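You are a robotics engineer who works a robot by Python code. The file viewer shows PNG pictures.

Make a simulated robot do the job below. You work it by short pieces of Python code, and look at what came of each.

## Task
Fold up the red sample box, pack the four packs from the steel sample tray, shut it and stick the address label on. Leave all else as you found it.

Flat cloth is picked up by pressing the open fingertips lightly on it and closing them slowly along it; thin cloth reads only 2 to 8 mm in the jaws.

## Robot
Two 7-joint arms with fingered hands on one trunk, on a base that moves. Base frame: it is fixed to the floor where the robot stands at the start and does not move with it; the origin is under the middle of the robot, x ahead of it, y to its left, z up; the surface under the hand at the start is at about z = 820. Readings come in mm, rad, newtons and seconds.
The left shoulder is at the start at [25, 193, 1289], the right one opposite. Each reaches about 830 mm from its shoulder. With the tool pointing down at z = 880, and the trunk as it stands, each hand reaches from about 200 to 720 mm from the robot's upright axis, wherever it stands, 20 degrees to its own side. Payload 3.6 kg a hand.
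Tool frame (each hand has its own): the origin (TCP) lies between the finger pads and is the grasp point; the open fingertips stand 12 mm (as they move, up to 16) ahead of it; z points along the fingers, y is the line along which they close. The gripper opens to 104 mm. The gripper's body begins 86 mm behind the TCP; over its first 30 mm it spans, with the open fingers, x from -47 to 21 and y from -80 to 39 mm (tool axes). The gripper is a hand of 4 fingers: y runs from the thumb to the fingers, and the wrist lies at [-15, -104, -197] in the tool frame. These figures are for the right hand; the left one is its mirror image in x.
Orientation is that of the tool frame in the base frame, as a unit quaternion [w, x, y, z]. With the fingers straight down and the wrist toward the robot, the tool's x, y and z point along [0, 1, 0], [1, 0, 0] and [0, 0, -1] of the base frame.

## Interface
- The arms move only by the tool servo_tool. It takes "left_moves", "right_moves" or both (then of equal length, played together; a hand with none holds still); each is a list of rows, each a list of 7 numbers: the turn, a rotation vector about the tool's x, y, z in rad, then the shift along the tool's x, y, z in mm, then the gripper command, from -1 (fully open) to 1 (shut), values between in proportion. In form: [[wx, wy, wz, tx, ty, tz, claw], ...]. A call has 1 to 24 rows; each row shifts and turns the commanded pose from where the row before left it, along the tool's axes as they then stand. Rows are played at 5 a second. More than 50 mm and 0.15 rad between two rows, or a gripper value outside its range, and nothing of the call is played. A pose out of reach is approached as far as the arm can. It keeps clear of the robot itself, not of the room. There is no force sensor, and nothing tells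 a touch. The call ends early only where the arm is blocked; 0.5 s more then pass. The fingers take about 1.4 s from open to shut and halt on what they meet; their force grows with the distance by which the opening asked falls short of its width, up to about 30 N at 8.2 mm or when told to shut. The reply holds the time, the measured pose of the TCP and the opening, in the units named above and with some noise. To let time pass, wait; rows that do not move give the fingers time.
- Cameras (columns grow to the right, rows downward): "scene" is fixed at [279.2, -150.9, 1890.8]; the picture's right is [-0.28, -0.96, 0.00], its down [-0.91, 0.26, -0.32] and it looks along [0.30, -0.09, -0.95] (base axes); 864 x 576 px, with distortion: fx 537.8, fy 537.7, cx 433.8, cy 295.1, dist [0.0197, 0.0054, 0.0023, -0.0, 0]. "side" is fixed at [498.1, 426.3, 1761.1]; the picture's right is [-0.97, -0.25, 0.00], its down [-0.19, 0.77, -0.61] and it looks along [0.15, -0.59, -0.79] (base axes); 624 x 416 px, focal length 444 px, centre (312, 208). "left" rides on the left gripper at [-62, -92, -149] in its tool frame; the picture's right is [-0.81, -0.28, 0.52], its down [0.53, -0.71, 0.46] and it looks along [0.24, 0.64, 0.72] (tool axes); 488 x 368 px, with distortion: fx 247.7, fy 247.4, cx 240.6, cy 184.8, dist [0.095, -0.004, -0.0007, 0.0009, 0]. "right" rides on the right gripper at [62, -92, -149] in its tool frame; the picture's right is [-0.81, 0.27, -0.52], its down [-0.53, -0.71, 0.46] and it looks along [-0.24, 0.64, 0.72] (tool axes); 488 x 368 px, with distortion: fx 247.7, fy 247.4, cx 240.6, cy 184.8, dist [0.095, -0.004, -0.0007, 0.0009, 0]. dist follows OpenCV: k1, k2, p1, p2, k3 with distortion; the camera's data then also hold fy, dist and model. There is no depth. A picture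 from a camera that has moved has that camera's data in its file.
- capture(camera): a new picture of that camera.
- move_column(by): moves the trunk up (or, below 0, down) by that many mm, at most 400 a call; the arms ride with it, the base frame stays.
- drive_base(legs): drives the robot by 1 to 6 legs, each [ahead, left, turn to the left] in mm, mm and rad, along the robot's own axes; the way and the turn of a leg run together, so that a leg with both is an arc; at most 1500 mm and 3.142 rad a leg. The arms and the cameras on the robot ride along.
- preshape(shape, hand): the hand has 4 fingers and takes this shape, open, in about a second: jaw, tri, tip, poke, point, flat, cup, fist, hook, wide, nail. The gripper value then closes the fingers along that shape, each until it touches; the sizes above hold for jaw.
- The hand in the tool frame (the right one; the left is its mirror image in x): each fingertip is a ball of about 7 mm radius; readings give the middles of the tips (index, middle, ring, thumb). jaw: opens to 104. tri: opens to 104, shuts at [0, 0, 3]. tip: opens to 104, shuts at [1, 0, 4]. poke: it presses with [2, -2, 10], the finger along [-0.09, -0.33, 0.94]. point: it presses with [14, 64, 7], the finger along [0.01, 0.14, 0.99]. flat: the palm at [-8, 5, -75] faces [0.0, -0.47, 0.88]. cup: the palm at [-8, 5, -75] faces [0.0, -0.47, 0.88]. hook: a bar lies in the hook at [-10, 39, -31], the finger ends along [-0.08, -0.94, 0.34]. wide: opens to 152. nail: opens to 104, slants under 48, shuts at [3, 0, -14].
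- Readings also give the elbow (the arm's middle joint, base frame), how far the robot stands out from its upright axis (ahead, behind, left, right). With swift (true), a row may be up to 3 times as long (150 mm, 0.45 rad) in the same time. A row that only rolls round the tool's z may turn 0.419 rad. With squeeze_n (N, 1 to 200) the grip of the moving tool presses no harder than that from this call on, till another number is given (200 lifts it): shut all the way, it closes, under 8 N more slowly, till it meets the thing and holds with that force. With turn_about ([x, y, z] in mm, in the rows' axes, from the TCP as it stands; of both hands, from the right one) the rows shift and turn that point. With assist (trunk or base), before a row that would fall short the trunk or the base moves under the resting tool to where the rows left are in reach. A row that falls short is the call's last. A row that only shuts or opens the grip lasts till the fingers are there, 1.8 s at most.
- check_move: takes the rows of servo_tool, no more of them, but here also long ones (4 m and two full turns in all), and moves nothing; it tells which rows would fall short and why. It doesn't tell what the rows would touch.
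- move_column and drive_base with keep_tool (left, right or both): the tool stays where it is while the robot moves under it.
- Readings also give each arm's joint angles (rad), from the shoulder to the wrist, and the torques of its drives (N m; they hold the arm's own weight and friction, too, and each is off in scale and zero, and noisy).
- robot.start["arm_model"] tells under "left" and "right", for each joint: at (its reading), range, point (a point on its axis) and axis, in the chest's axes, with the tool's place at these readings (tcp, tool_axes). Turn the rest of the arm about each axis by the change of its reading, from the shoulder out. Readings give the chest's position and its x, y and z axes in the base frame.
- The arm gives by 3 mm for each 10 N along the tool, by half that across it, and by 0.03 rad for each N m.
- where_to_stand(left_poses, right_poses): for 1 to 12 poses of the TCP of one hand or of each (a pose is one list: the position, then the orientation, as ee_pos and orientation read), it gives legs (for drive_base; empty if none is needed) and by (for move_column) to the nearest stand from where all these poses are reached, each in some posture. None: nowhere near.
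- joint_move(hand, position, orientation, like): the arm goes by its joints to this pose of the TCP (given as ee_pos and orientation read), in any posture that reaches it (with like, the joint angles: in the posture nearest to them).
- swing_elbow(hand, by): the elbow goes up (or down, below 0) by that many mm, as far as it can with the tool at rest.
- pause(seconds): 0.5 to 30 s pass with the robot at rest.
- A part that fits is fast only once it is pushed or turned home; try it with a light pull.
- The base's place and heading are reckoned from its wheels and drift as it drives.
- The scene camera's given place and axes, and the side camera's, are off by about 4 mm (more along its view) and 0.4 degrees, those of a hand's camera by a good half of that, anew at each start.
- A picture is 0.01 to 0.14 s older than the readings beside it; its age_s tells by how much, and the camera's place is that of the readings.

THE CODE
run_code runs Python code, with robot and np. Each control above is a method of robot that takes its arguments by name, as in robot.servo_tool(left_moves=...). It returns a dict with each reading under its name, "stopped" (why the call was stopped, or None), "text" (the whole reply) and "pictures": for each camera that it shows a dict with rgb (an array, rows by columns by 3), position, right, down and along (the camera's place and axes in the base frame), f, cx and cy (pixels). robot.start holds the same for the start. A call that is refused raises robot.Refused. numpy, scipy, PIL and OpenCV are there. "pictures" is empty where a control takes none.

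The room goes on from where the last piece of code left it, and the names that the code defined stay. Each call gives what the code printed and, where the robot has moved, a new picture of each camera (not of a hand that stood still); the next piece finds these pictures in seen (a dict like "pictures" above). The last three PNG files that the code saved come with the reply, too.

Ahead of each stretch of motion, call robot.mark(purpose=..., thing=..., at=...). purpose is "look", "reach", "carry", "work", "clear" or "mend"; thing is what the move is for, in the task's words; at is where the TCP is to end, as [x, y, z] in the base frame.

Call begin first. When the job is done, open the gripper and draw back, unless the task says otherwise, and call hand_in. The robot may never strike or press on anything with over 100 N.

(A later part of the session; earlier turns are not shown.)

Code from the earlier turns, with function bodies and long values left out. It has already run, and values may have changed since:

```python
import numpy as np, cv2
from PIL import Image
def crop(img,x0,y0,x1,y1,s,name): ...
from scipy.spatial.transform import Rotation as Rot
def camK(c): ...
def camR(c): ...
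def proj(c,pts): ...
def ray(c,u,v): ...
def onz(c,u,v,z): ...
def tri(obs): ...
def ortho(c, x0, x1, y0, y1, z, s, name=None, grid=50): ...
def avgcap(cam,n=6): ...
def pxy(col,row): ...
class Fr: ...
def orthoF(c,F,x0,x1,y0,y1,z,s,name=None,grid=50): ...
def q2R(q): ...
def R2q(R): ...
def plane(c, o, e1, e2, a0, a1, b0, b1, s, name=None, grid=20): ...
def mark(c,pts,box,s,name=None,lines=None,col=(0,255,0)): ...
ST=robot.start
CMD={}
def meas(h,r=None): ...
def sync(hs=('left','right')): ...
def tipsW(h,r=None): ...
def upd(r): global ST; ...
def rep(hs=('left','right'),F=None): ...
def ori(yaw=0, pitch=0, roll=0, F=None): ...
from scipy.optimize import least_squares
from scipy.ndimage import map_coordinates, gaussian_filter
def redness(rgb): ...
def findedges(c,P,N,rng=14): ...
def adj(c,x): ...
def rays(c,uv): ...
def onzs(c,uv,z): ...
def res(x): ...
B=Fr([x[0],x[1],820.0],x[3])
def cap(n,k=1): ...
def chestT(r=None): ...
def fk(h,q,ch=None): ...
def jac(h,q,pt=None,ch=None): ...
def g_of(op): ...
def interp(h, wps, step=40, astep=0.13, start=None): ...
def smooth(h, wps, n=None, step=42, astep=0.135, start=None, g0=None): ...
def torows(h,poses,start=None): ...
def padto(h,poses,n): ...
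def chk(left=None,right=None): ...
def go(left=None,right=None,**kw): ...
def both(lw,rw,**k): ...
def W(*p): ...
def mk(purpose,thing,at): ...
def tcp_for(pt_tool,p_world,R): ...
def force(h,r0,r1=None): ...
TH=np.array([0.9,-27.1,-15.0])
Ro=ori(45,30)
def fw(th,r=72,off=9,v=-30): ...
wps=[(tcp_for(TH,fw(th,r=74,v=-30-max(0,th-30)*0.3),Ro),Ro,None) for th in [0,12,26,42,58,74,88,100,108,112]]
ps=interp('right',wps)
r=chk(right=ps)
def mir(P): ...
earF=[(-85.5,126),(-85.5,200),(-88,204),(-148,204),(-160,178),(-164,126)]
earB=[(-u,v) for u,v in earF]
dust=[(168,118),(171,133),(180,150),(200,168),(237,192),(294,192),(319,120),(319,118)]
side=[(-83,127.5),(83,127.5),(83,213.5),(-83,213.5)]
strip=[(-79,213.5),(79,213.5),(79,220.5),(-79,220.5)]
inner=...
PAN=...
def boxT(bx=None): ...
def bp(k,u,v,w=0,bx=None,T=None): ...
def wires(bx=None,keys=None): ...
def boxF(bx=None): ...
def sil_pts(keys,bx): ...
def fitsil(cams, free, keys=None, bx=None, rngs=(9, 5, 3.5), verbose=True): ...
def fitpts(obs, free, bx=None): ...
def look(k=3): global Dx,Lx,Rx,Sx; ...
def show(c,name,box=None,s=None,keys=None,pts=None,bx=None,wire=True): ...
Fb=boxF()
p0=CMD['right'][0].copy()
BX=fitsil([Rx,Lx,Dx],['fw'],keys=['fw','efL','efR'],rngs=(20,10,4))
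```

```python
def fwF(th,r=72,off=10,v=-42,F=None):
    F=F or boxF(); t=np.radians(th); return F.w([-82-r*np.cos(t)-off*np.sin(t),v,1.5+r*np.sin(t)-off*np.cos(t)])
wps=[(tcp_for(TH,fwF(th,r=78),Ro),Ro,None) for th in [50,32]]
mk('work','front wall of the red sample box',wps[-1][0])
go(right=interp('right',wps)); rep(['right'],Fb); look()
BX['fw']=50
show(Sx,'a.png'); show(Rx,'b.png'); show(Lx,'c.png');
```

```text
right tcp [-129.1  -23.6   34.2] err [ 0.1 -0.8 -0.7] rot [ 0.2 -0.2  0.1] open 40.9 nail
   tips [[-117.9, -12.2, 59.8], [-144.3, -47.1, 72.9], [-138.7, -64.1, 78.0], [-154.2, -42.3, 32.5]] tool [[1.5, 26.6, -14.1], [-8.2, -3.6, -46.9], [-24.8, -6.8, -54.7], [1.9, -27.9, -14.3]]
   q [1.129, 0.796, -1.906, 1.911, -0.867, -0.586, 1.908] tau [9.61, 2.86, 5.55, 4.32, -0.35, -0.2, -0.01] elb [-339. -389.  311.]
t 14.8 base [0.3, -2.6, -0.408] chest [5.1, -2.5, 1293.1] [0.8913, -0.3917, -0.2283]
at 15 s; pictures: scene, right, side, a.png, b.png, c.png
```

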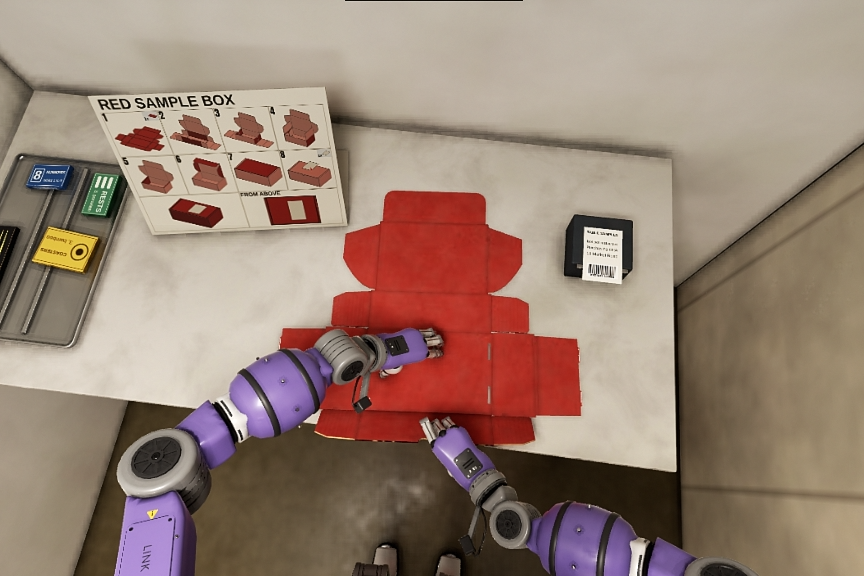

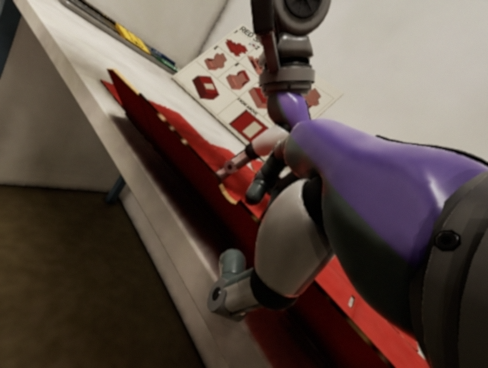

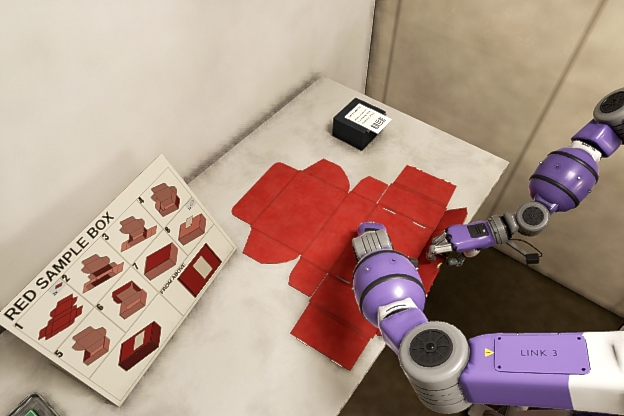

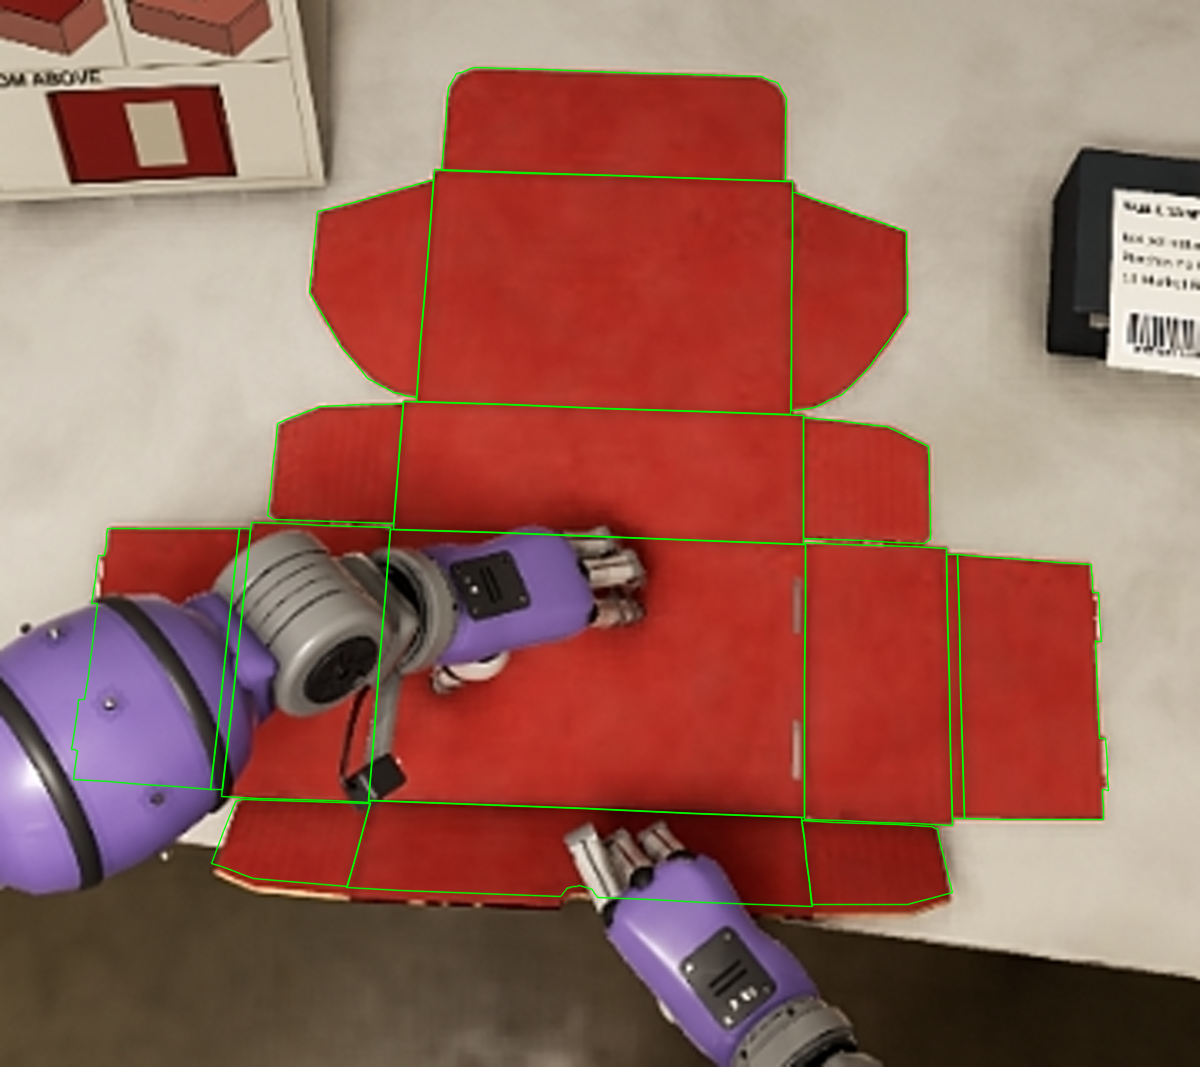

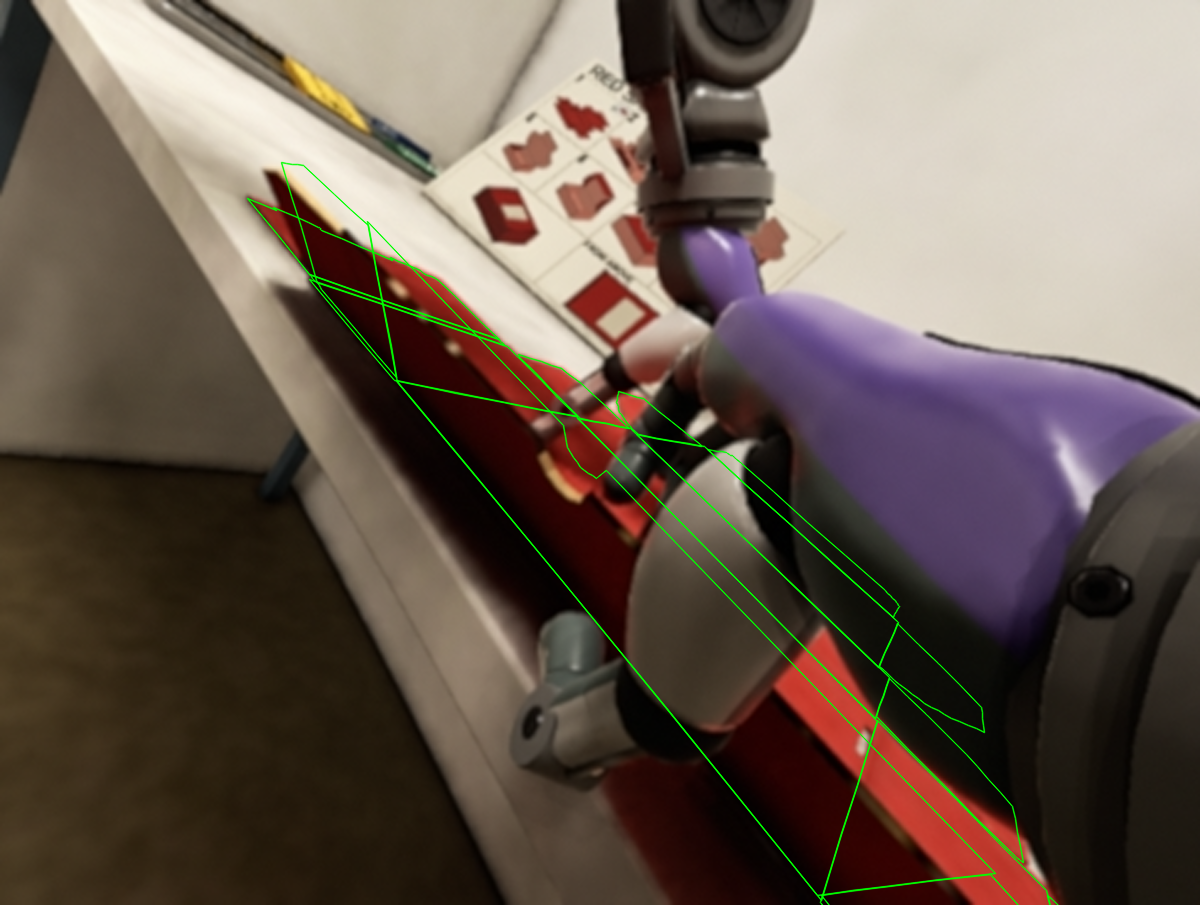

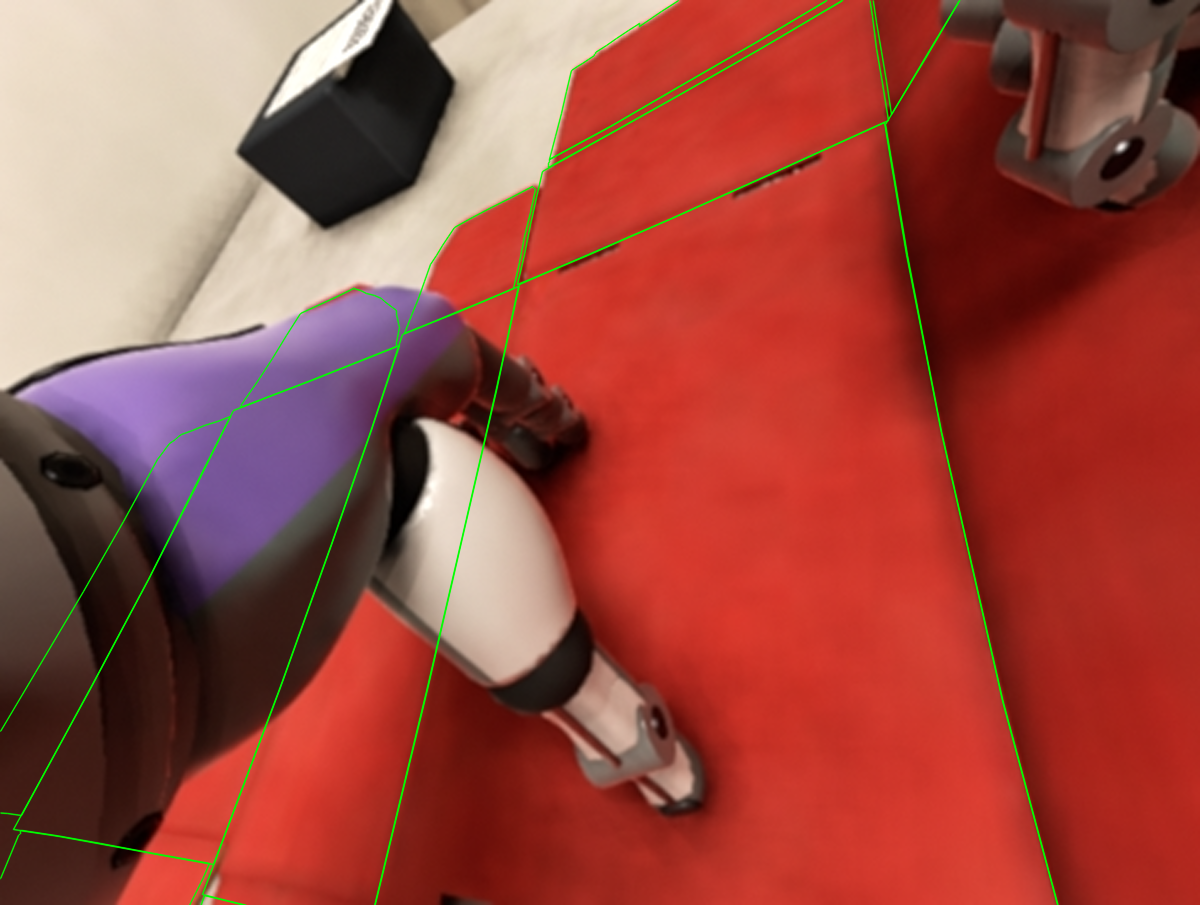

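```python
BX['fw']=44
def oriB(yaw=0,pitch=0,roll=0): return ori(yaw,pitch,roll,boxF())
Fb=boxF()
RL=oriB(-88)
pL=smooth('left',[(CMD['left'][0]+[0,0,14],CMD['left'][1],None),(Fb.w([40,62,24]),RL,None)])
pL+=interp('left',[(Fb.w([40,62,8]),RL,None,8)],start=pL[-1][:2])
ths=[42,58,74,90,106,122,138,152,162,168]
wps=[(tcp_for(TH,fwF(th,r=np.interp(th,[40,90,168],[77,73,68]),off=np.interp(th,[90,168],[11,14]),v=np.interp(th,[40,120],[-44,-58])),Ro),Ro,None) for th in ths]
pR=padto('right',[],len(pL))+interp('right',wps)
r=chk(left=pL,right=pR)
if 'short' not in r['text']:
    mk('work','front wall of the red sample box',wps[-1][0])
    go(left=pL,right=pR); rep(F=Fb); look()
    BX['fw']=165
    BX=fitsil([Sx,Dx],['u','v','yaw'],keys=['lid','tuck','dL','dR','ebL','ebR','iL','iR'],rngs=(8,4))
    show(Sx,'a.png'); show(Rx,'b.png'); show(Lx,'c.png');
```

```text
every row is in reach
left fingertips at the last pose, as now bent (base frame): [[508.0, -193.0, 824.0], [524.0, -199.0, 823.0], [540.0, -205.0, 827.0], [548.0, -82.0, 827.0]]
right fingertips at the last pose, as now bent (base frame): [[482.0, -220.0, 876.0], [445.0, -245.0, 889.0], [445.0, -263.0, 895.0], [437.0, -237.0, 849.0]]
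left tcp [40.6 62.4 13.9] err [0.6 0.4 5.9] rot [-0.9 -0.6  0.4] open 96.6 jaw
   tips [[37.3, 4.2, 12.1], [54.5, 5.6, 10.3], [71.0, 3.4, 14.8], [39.0, 121.4, 11.7]] tool [[-5.8, 57.9, 2.7], [11.4, 57.2, 4.7], [27.8, 60.2, 0.4], [0.8, -59.1, 1.2]]
   q [1.248, 0.342, -1.335, 0.726, 1.89, -0.965, -1.386] tau [10.37, 0.72, 0.2, 2.09, -0.51, -1.27, -0.03] elb [-194.  268.  316.]
right tcp [  5.8 -43.5  40.2] err [-0.2 -4.7 10.3] rot [-0.2  0.5 -0.4] open 38.2 nail
   tips [[17.3, -32.1, 65.6], [-9.1, -68.1, 80.5], [-3.7, -83.7, 84.4], [-17.1, -58.1, 45.7]] tool [[1.5, 26.6, -14.1], [-9.4, -3.7, -48.5], [-24.8, -6.8, -54.7], [3.3, -20.7, -18.0]]
   q [1.159, 0.641, -1.66, 1.461, -0.93, -0.192, 2.082] tau [7.4, 4.97, -0.61, -5.24, 0.05, -0.74, -0.77] elb [-304. -349.  307.]
t 18.9 base [0.2, -2.6, -0.408] chest [1.1, -0.5, 1294.7] [0.8927, -0.3926, -0.2213]
{'u': (28.1, 0.2), 'v': (-7.6, 0.2), 'yaw': (9.5, 0.0)} n [234, 277] rms 0.51
at 19 s; pictures: scene, right, left, side, a.png, b.png, c.png
```

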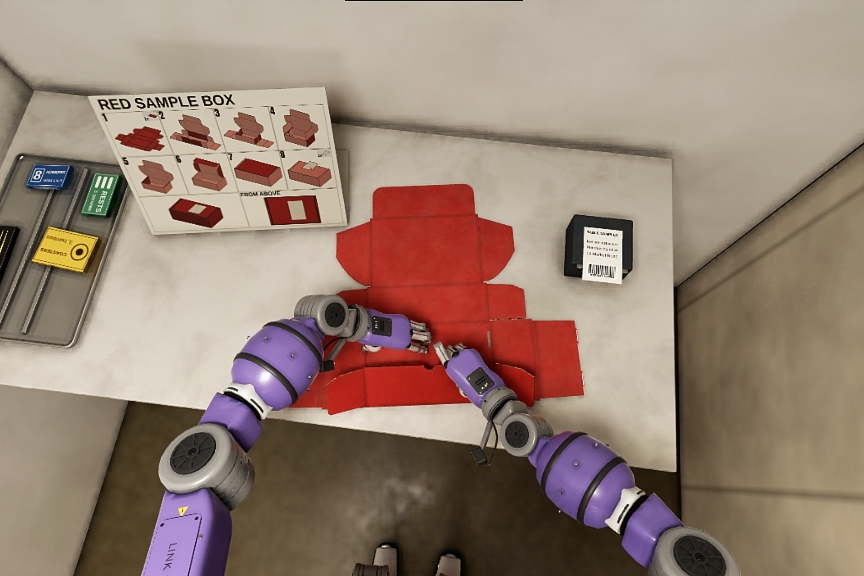

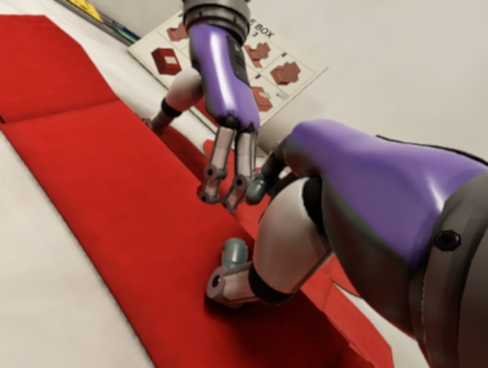

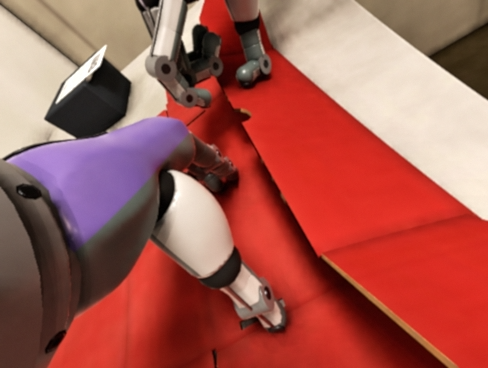

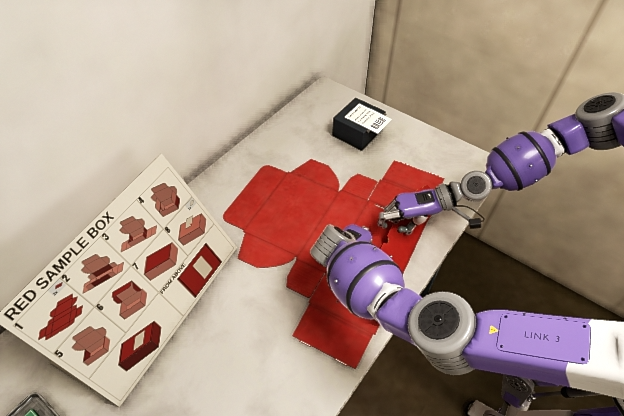

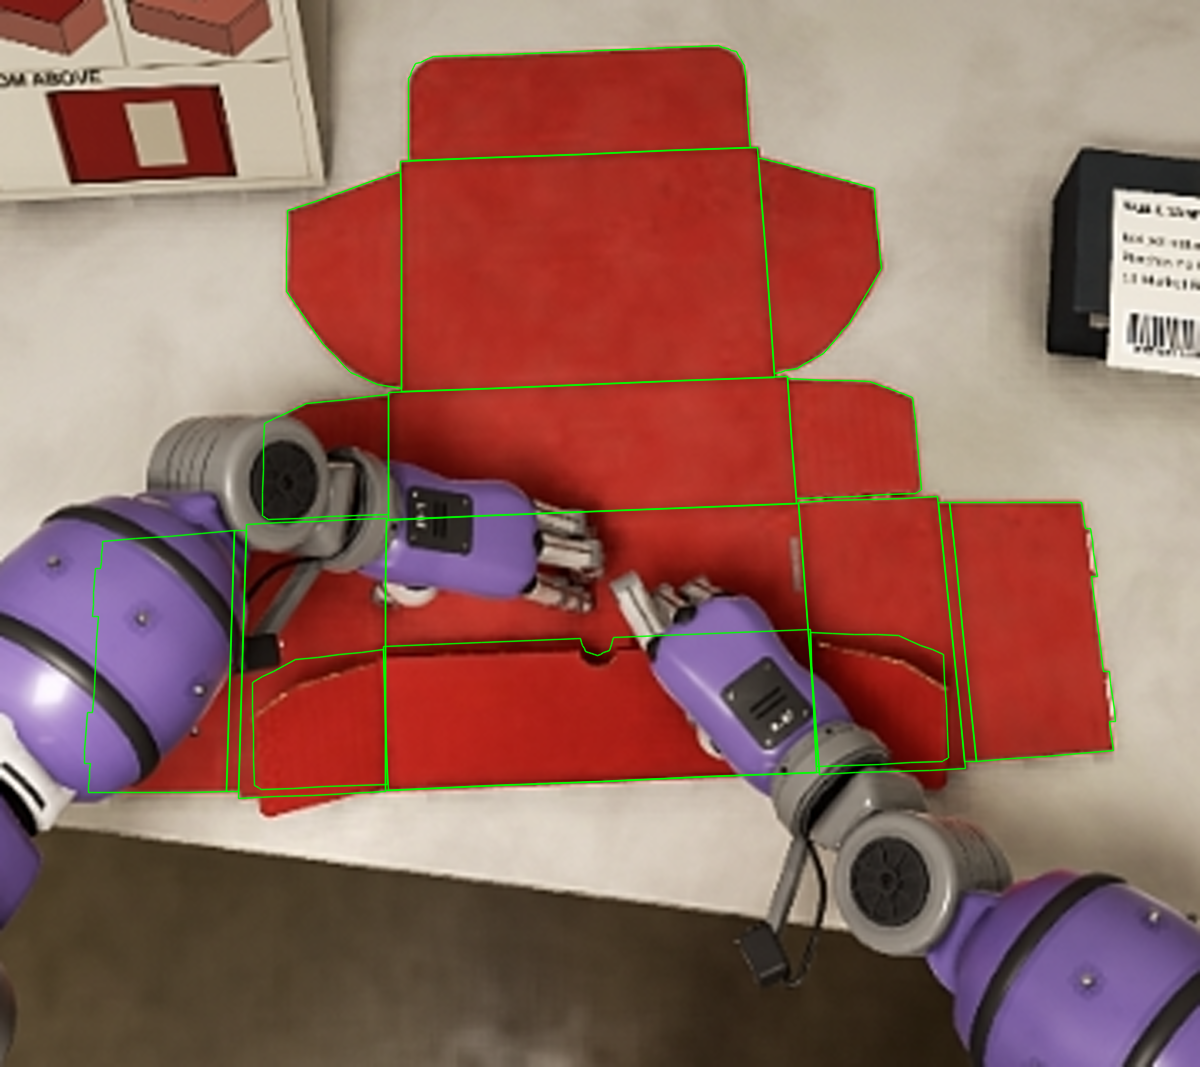

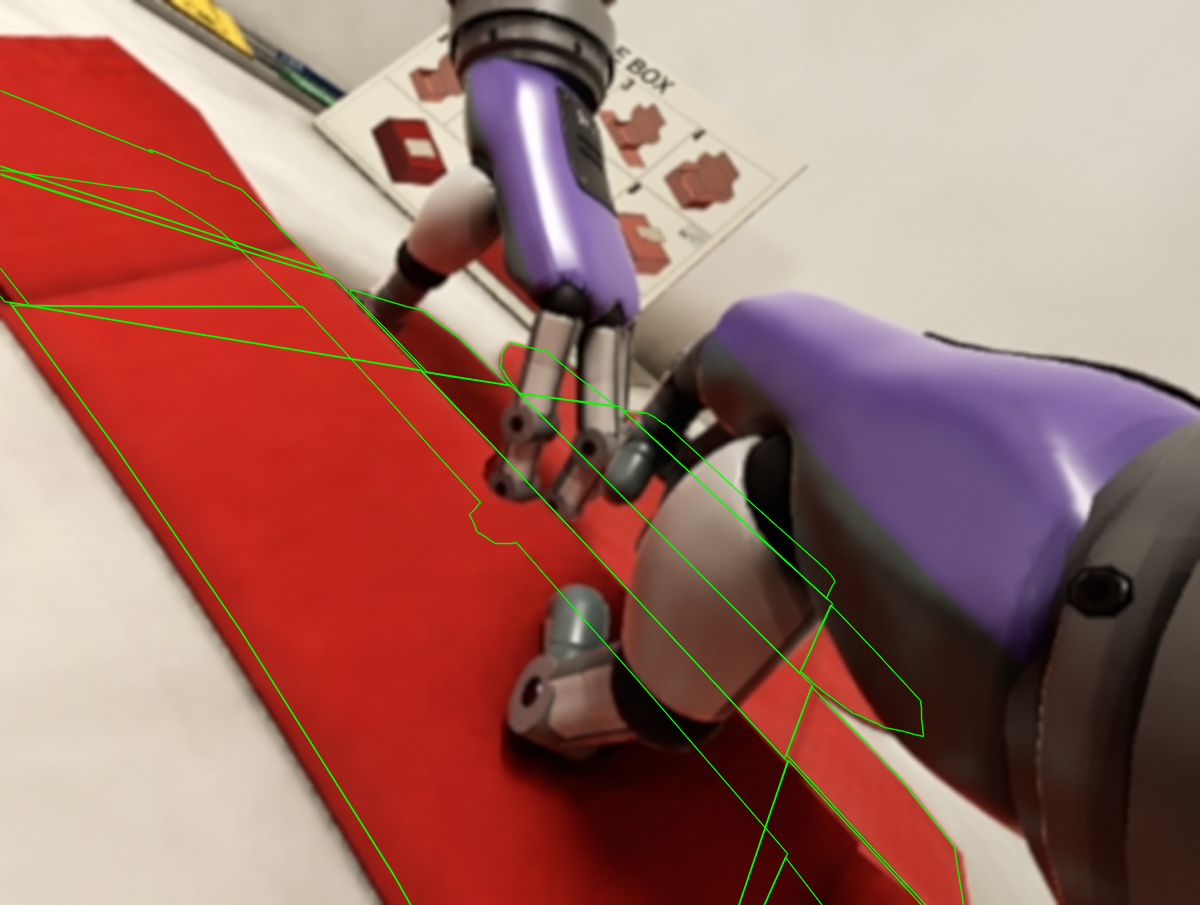

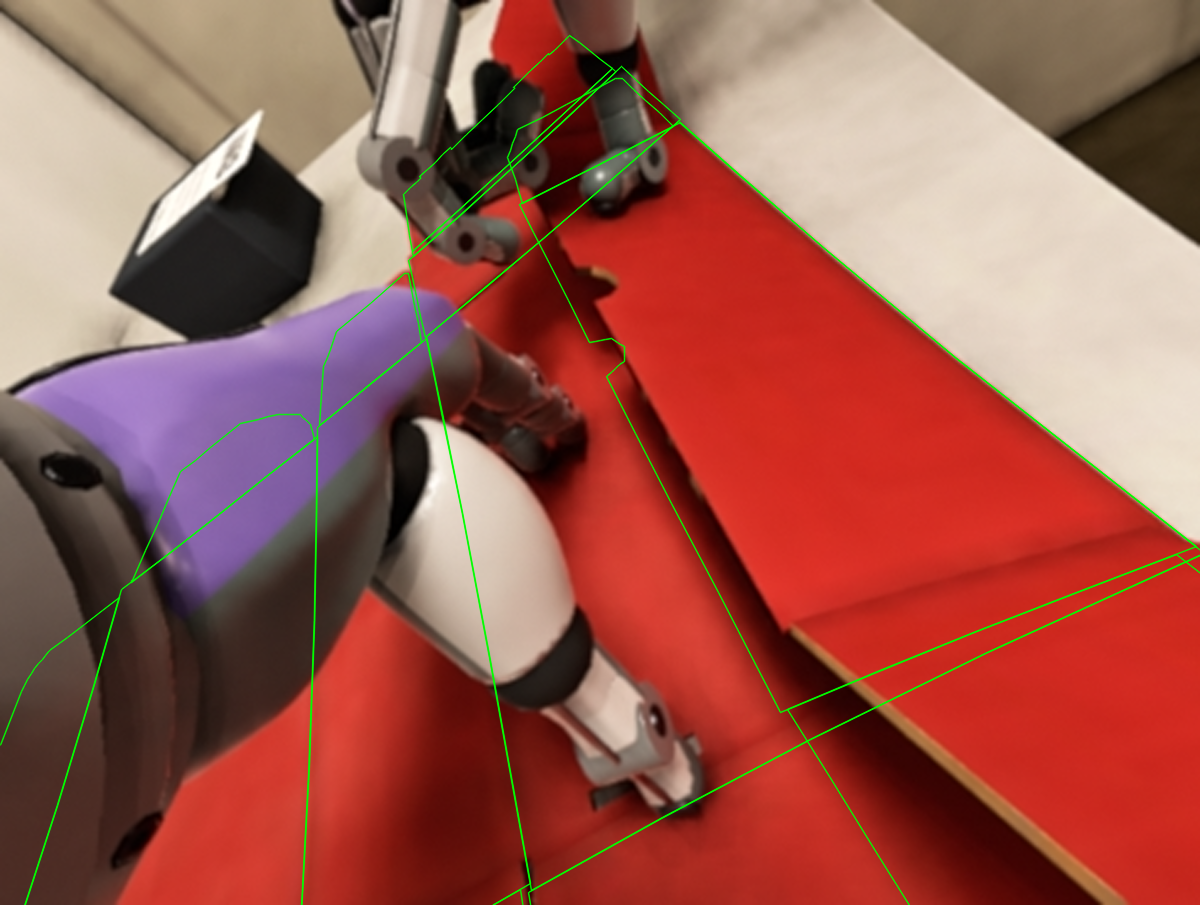

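```python
def px(c,name_xy,box=None,s=None):
    H,W_=c['rgb'].shape[:2]
    if box is None: box={864:(250,170,610,490),624:(200,90,520,400),488:(0,0,488,368)}[W_]
    s=s or min(1200/(box[2]-box[0]),1100/(box[3]-box[1]))
    return (np.array(name_xy,float)+0.5)/s-0.5+box[:2]
b=fitpts([(Lx,'fw',(-165.5,126),px(Lx,(790,628))),(Lx,'fw',(-165.5,10),px(Lx,(596,300))),(Sx,'fw',(-165.5,126),px(Sx,(386,657))),(Sx,'efL',(-148,204),px(Sx,(254,717))),(Sx,'efL',(-86,203),px(Sx,(262,815))),(Sx,'efR',(-148,-204),px(Sx,(946,690)))],['fw','efL','efR'])
BX=b; Fb=boxF(); print(Fb.l(tipsW('right')))
ths=[135,118,100,84,68]
wps=[(tcp_for(TH,fwF(th,r=np.interp(th,[70,140],[76,60]),off=14,v=-58),Ro),Ro,None) for th in ths]
mk('work','front wall of the red sample box',wps[-1][0])
go(right=interp('right',wps)); rep(F=Fb); look()
BX.update(fw=80,efL=0,efR=0)
BX=fitsil([Sx,Dx],['u','v','yaw'],keys=['lid','tuck','dL','dR','ebL','ebR','iL','iR'],rngs=(8,4))
show(Sx,'a.png'); show(Rx,'b.png'); show(Lx,'c.png');
```

```text
{'fw': 142.7, 'efL': -24.6, 'efR': -24.3} [ 2.6  5.8 -0.9 -3.  -2.8  1.2 -2.5  1.2 -1.2  0.9  1.3  0.7]
[[ -0.916 -29.403  65.583]
 [-30.09  -63.245  80.546]
 [-25.947 -79.167  84.362]
 [-37.254 -52.617  45.672]]
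left tcp [31.2 62.4 13.7] err [ 2.1 -0.2  5.7] rot [-1.2 -0.5  0.2] open 97.3 jaw
   tips [[23.1, 4.7, 12.2], [39.0, 3.7, 11.6], [56.5, 1.1, 14.8], [34.4, 121.4, 11.3]] tool [[-5.8, 57.9, 2.7], [10.1, 58.3, 3.4], [27.8, 60.2, 0.4], [0.8, -59.1, 1.2]]
   q [1.251, 0.347, -1.335, 0.738, 1.89, -0.969, -1.384] tau [11.28, 0.26, 1.2, 1.91, -0.56, -0.41, -0.01] elb [-190.  291.  319.]
right tcp [-95.7 -43.1  68.2] err [ 2.  -2.4  0.9] rot [-0.  -0.2 -0.2] open 41.5 nail
   tips [[-83.6, -32.7, 93.8], [-112.9, -66.6, 108.3], [-108.7, -82.5, 112.1], [-122.8, -59.8, 67.0]] tool [[1.5, 26.6, -14.1], [-9.4, -3.7, -48.5], [-24.8, -6.8, -54.7], [2.0, -28.1, -14.9]]
   q [1.237, 0.845, -1.85, 1.866, -0.787, -0.428, 1.927] tau [12.42, 2.52, 5.91, 3.11, -0.23, -0.18, 0.1] elb [-377. -367.  343.]
t 20.6 base [0.3, -2.6, -0.408] chest [4.1, -1.7, 1293.5] [0.8919, -0.3921, -0.2252]
{'u': (28.1, 0.2), 'v': (-7.7, 0.2), 'yaw': (9.5, 0.0)} n [235, 281] rms 0.46
at 22 s; pictures: scene, right, side, a.png, b.png, c.png
```

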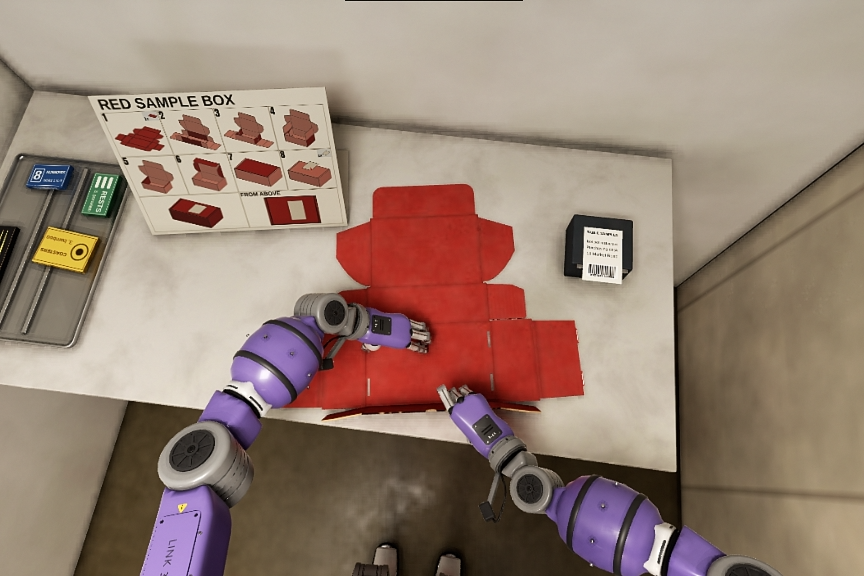

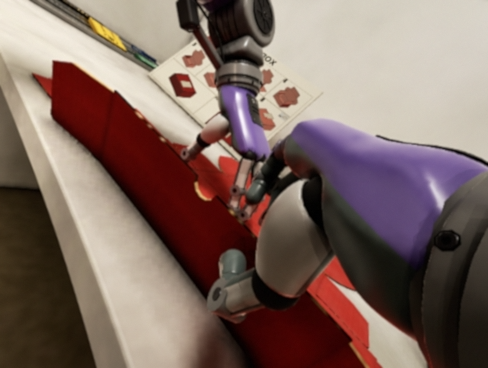

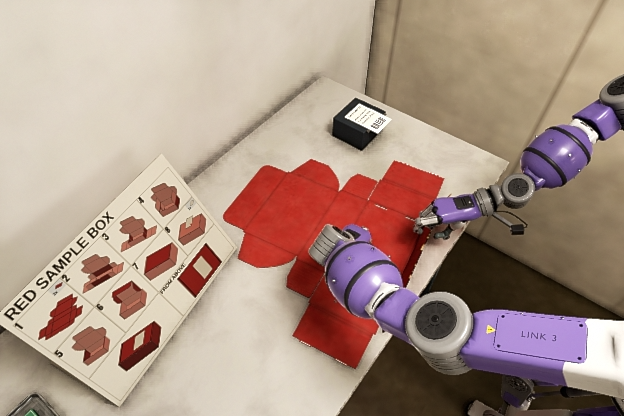

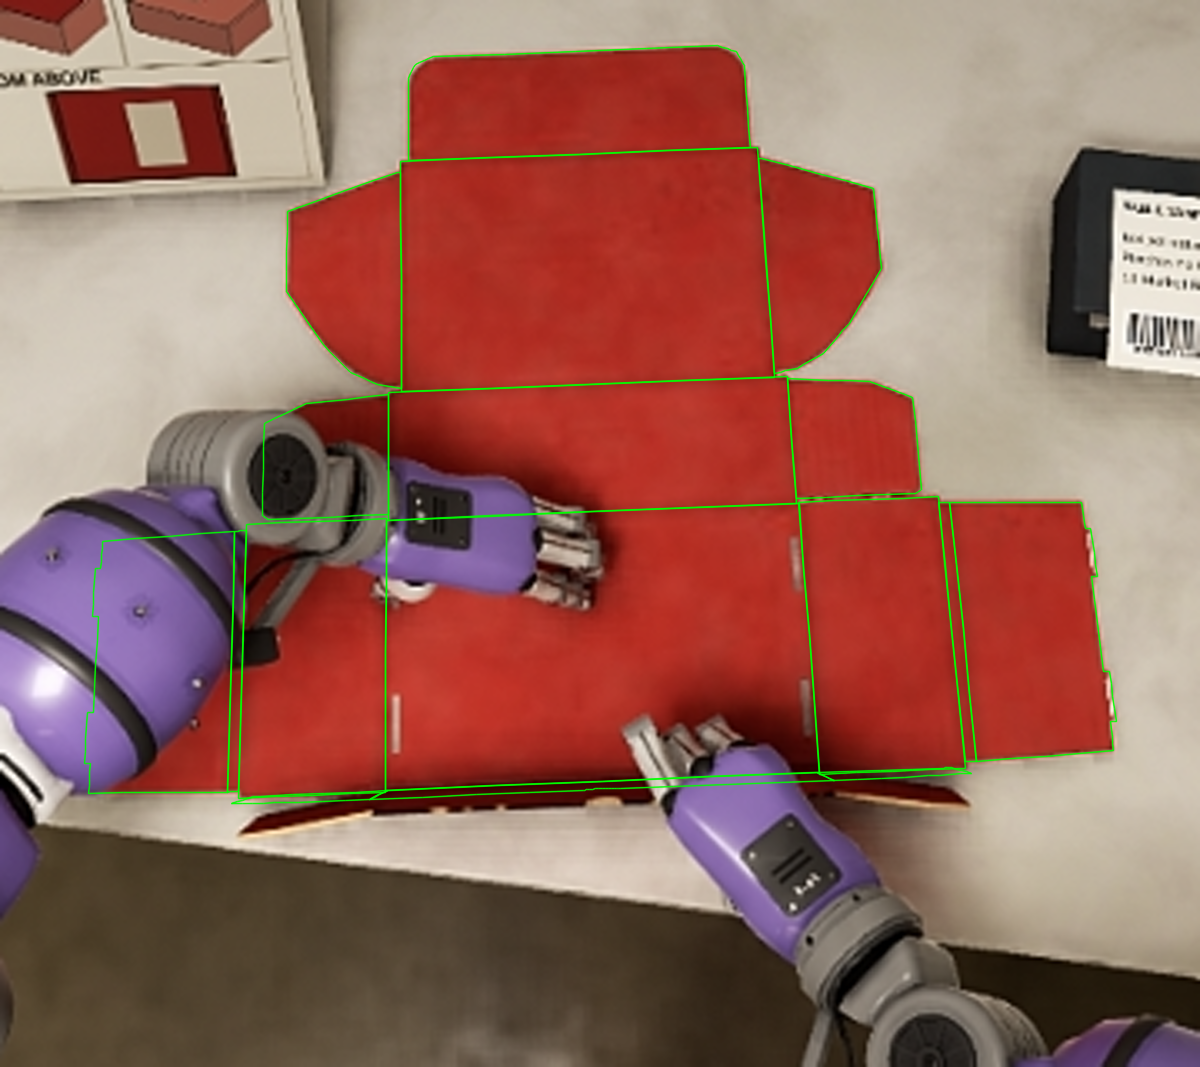

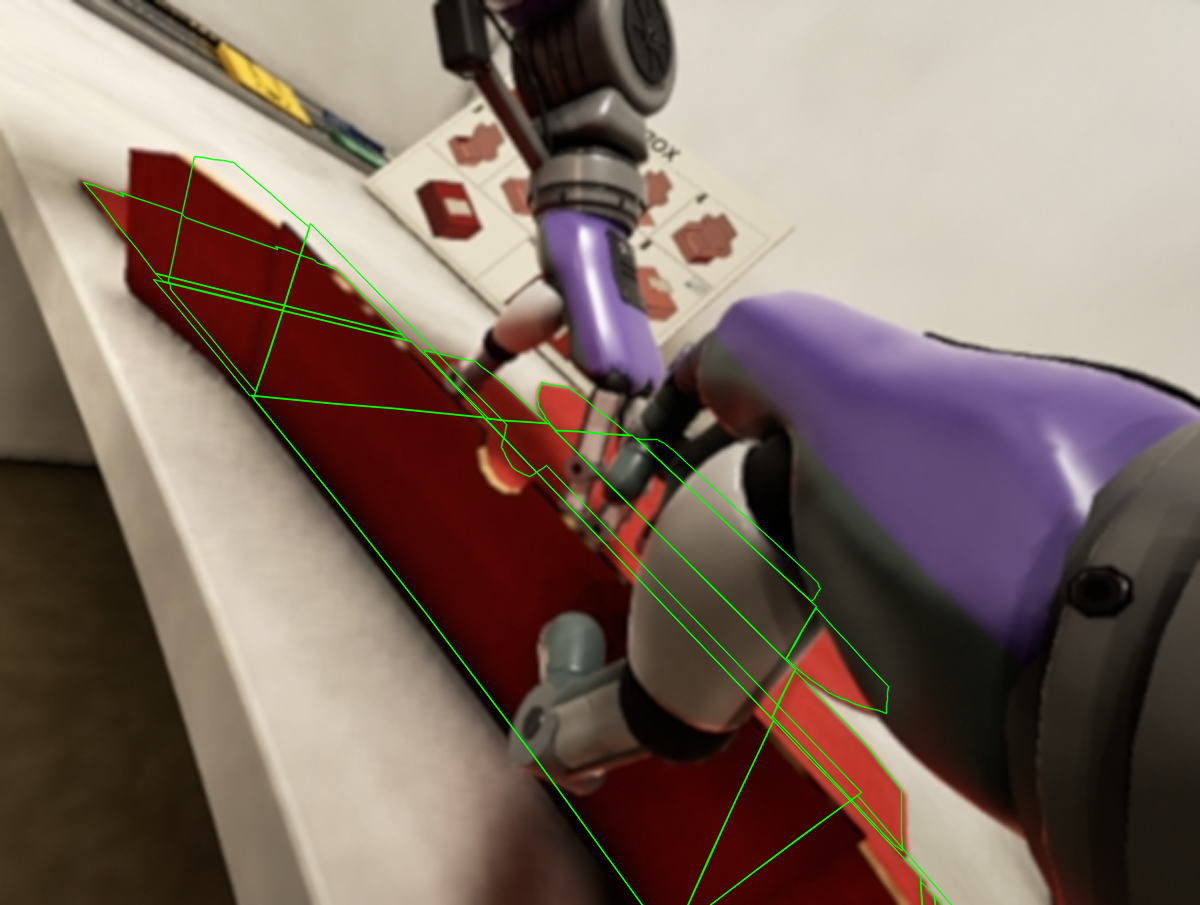

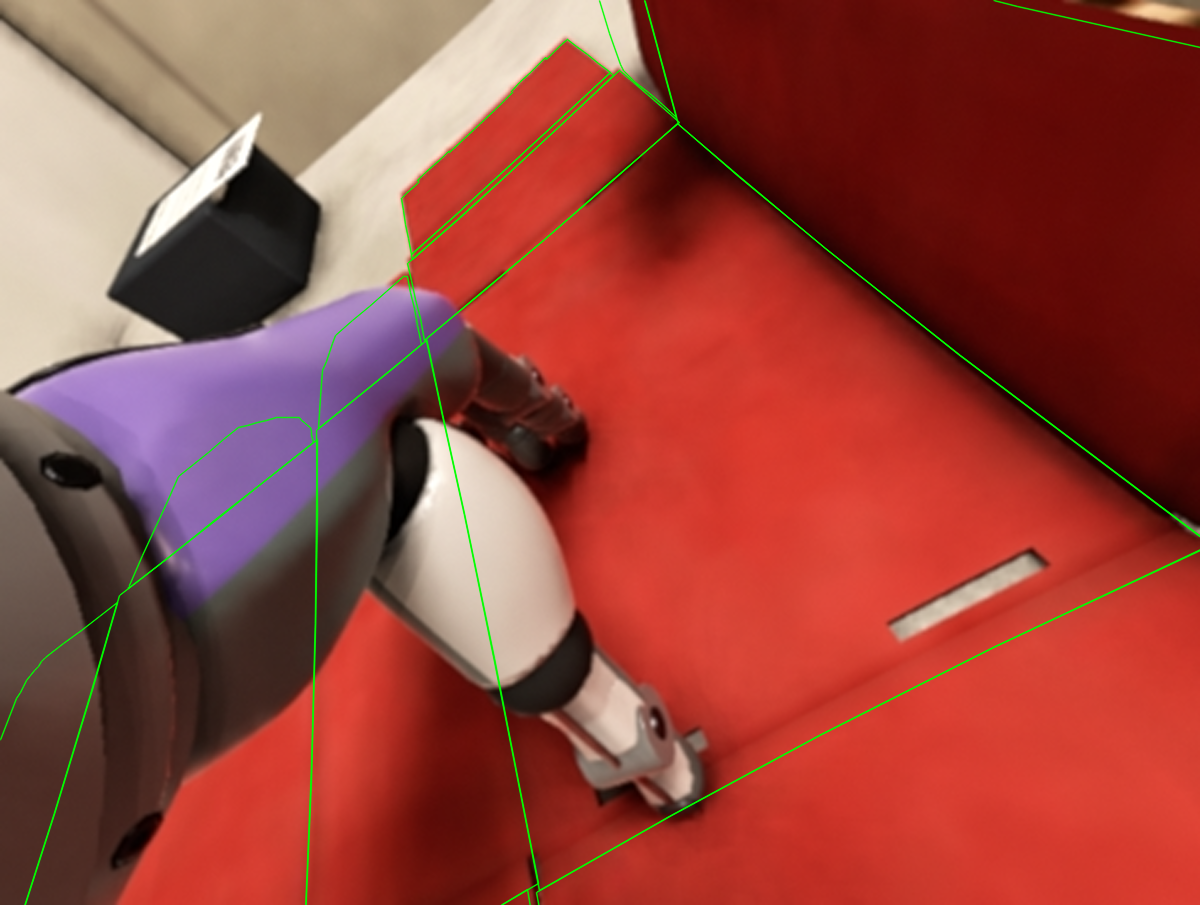

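```python
BX=fitpts([(Rx,'fw',(-165.5,126),px(Rx,(286,224))),(Rx,'efL',(-148,204),px(Rx,(131,150))),(Rx,'efL',(-88,204),px(Rx,(127,283))),(Sx,'fw',(-165.5,126),px(Sx,(372,813))),(Sx,'efL',(-148,204),px(Sx,(241,834))),(Sx,'efR',(-148,-204),px(Sx,(969,805))),(Sx,'fw',(-156,0),px(Sx,(603,801)))],['fw','efL','efR'])
Ra=Rx
upd(robot.pause(seconds=5)); look()
show(Sx,'a.png'); show(Rx,'b.png');
Image.fromarray(cv2.resize(np.clip(128+2*(Rx['rgb'].astype(int)-Ra['rgb']),0,255).astype(np.uint8),None,fx=2,fy=2)).save('c.png')
```

```text
{'fw': 74.3, 'efL': -10.8, 'efR': -8.3} [ 0.7 -1.8  0.7 -2.1  0.5 -0.9 -0.9  0.5 -2.   2.4  0.7  0.1 -0.3  0.2]
at 27 s; pictures: scene, side, a.png, b.png, c.png
```

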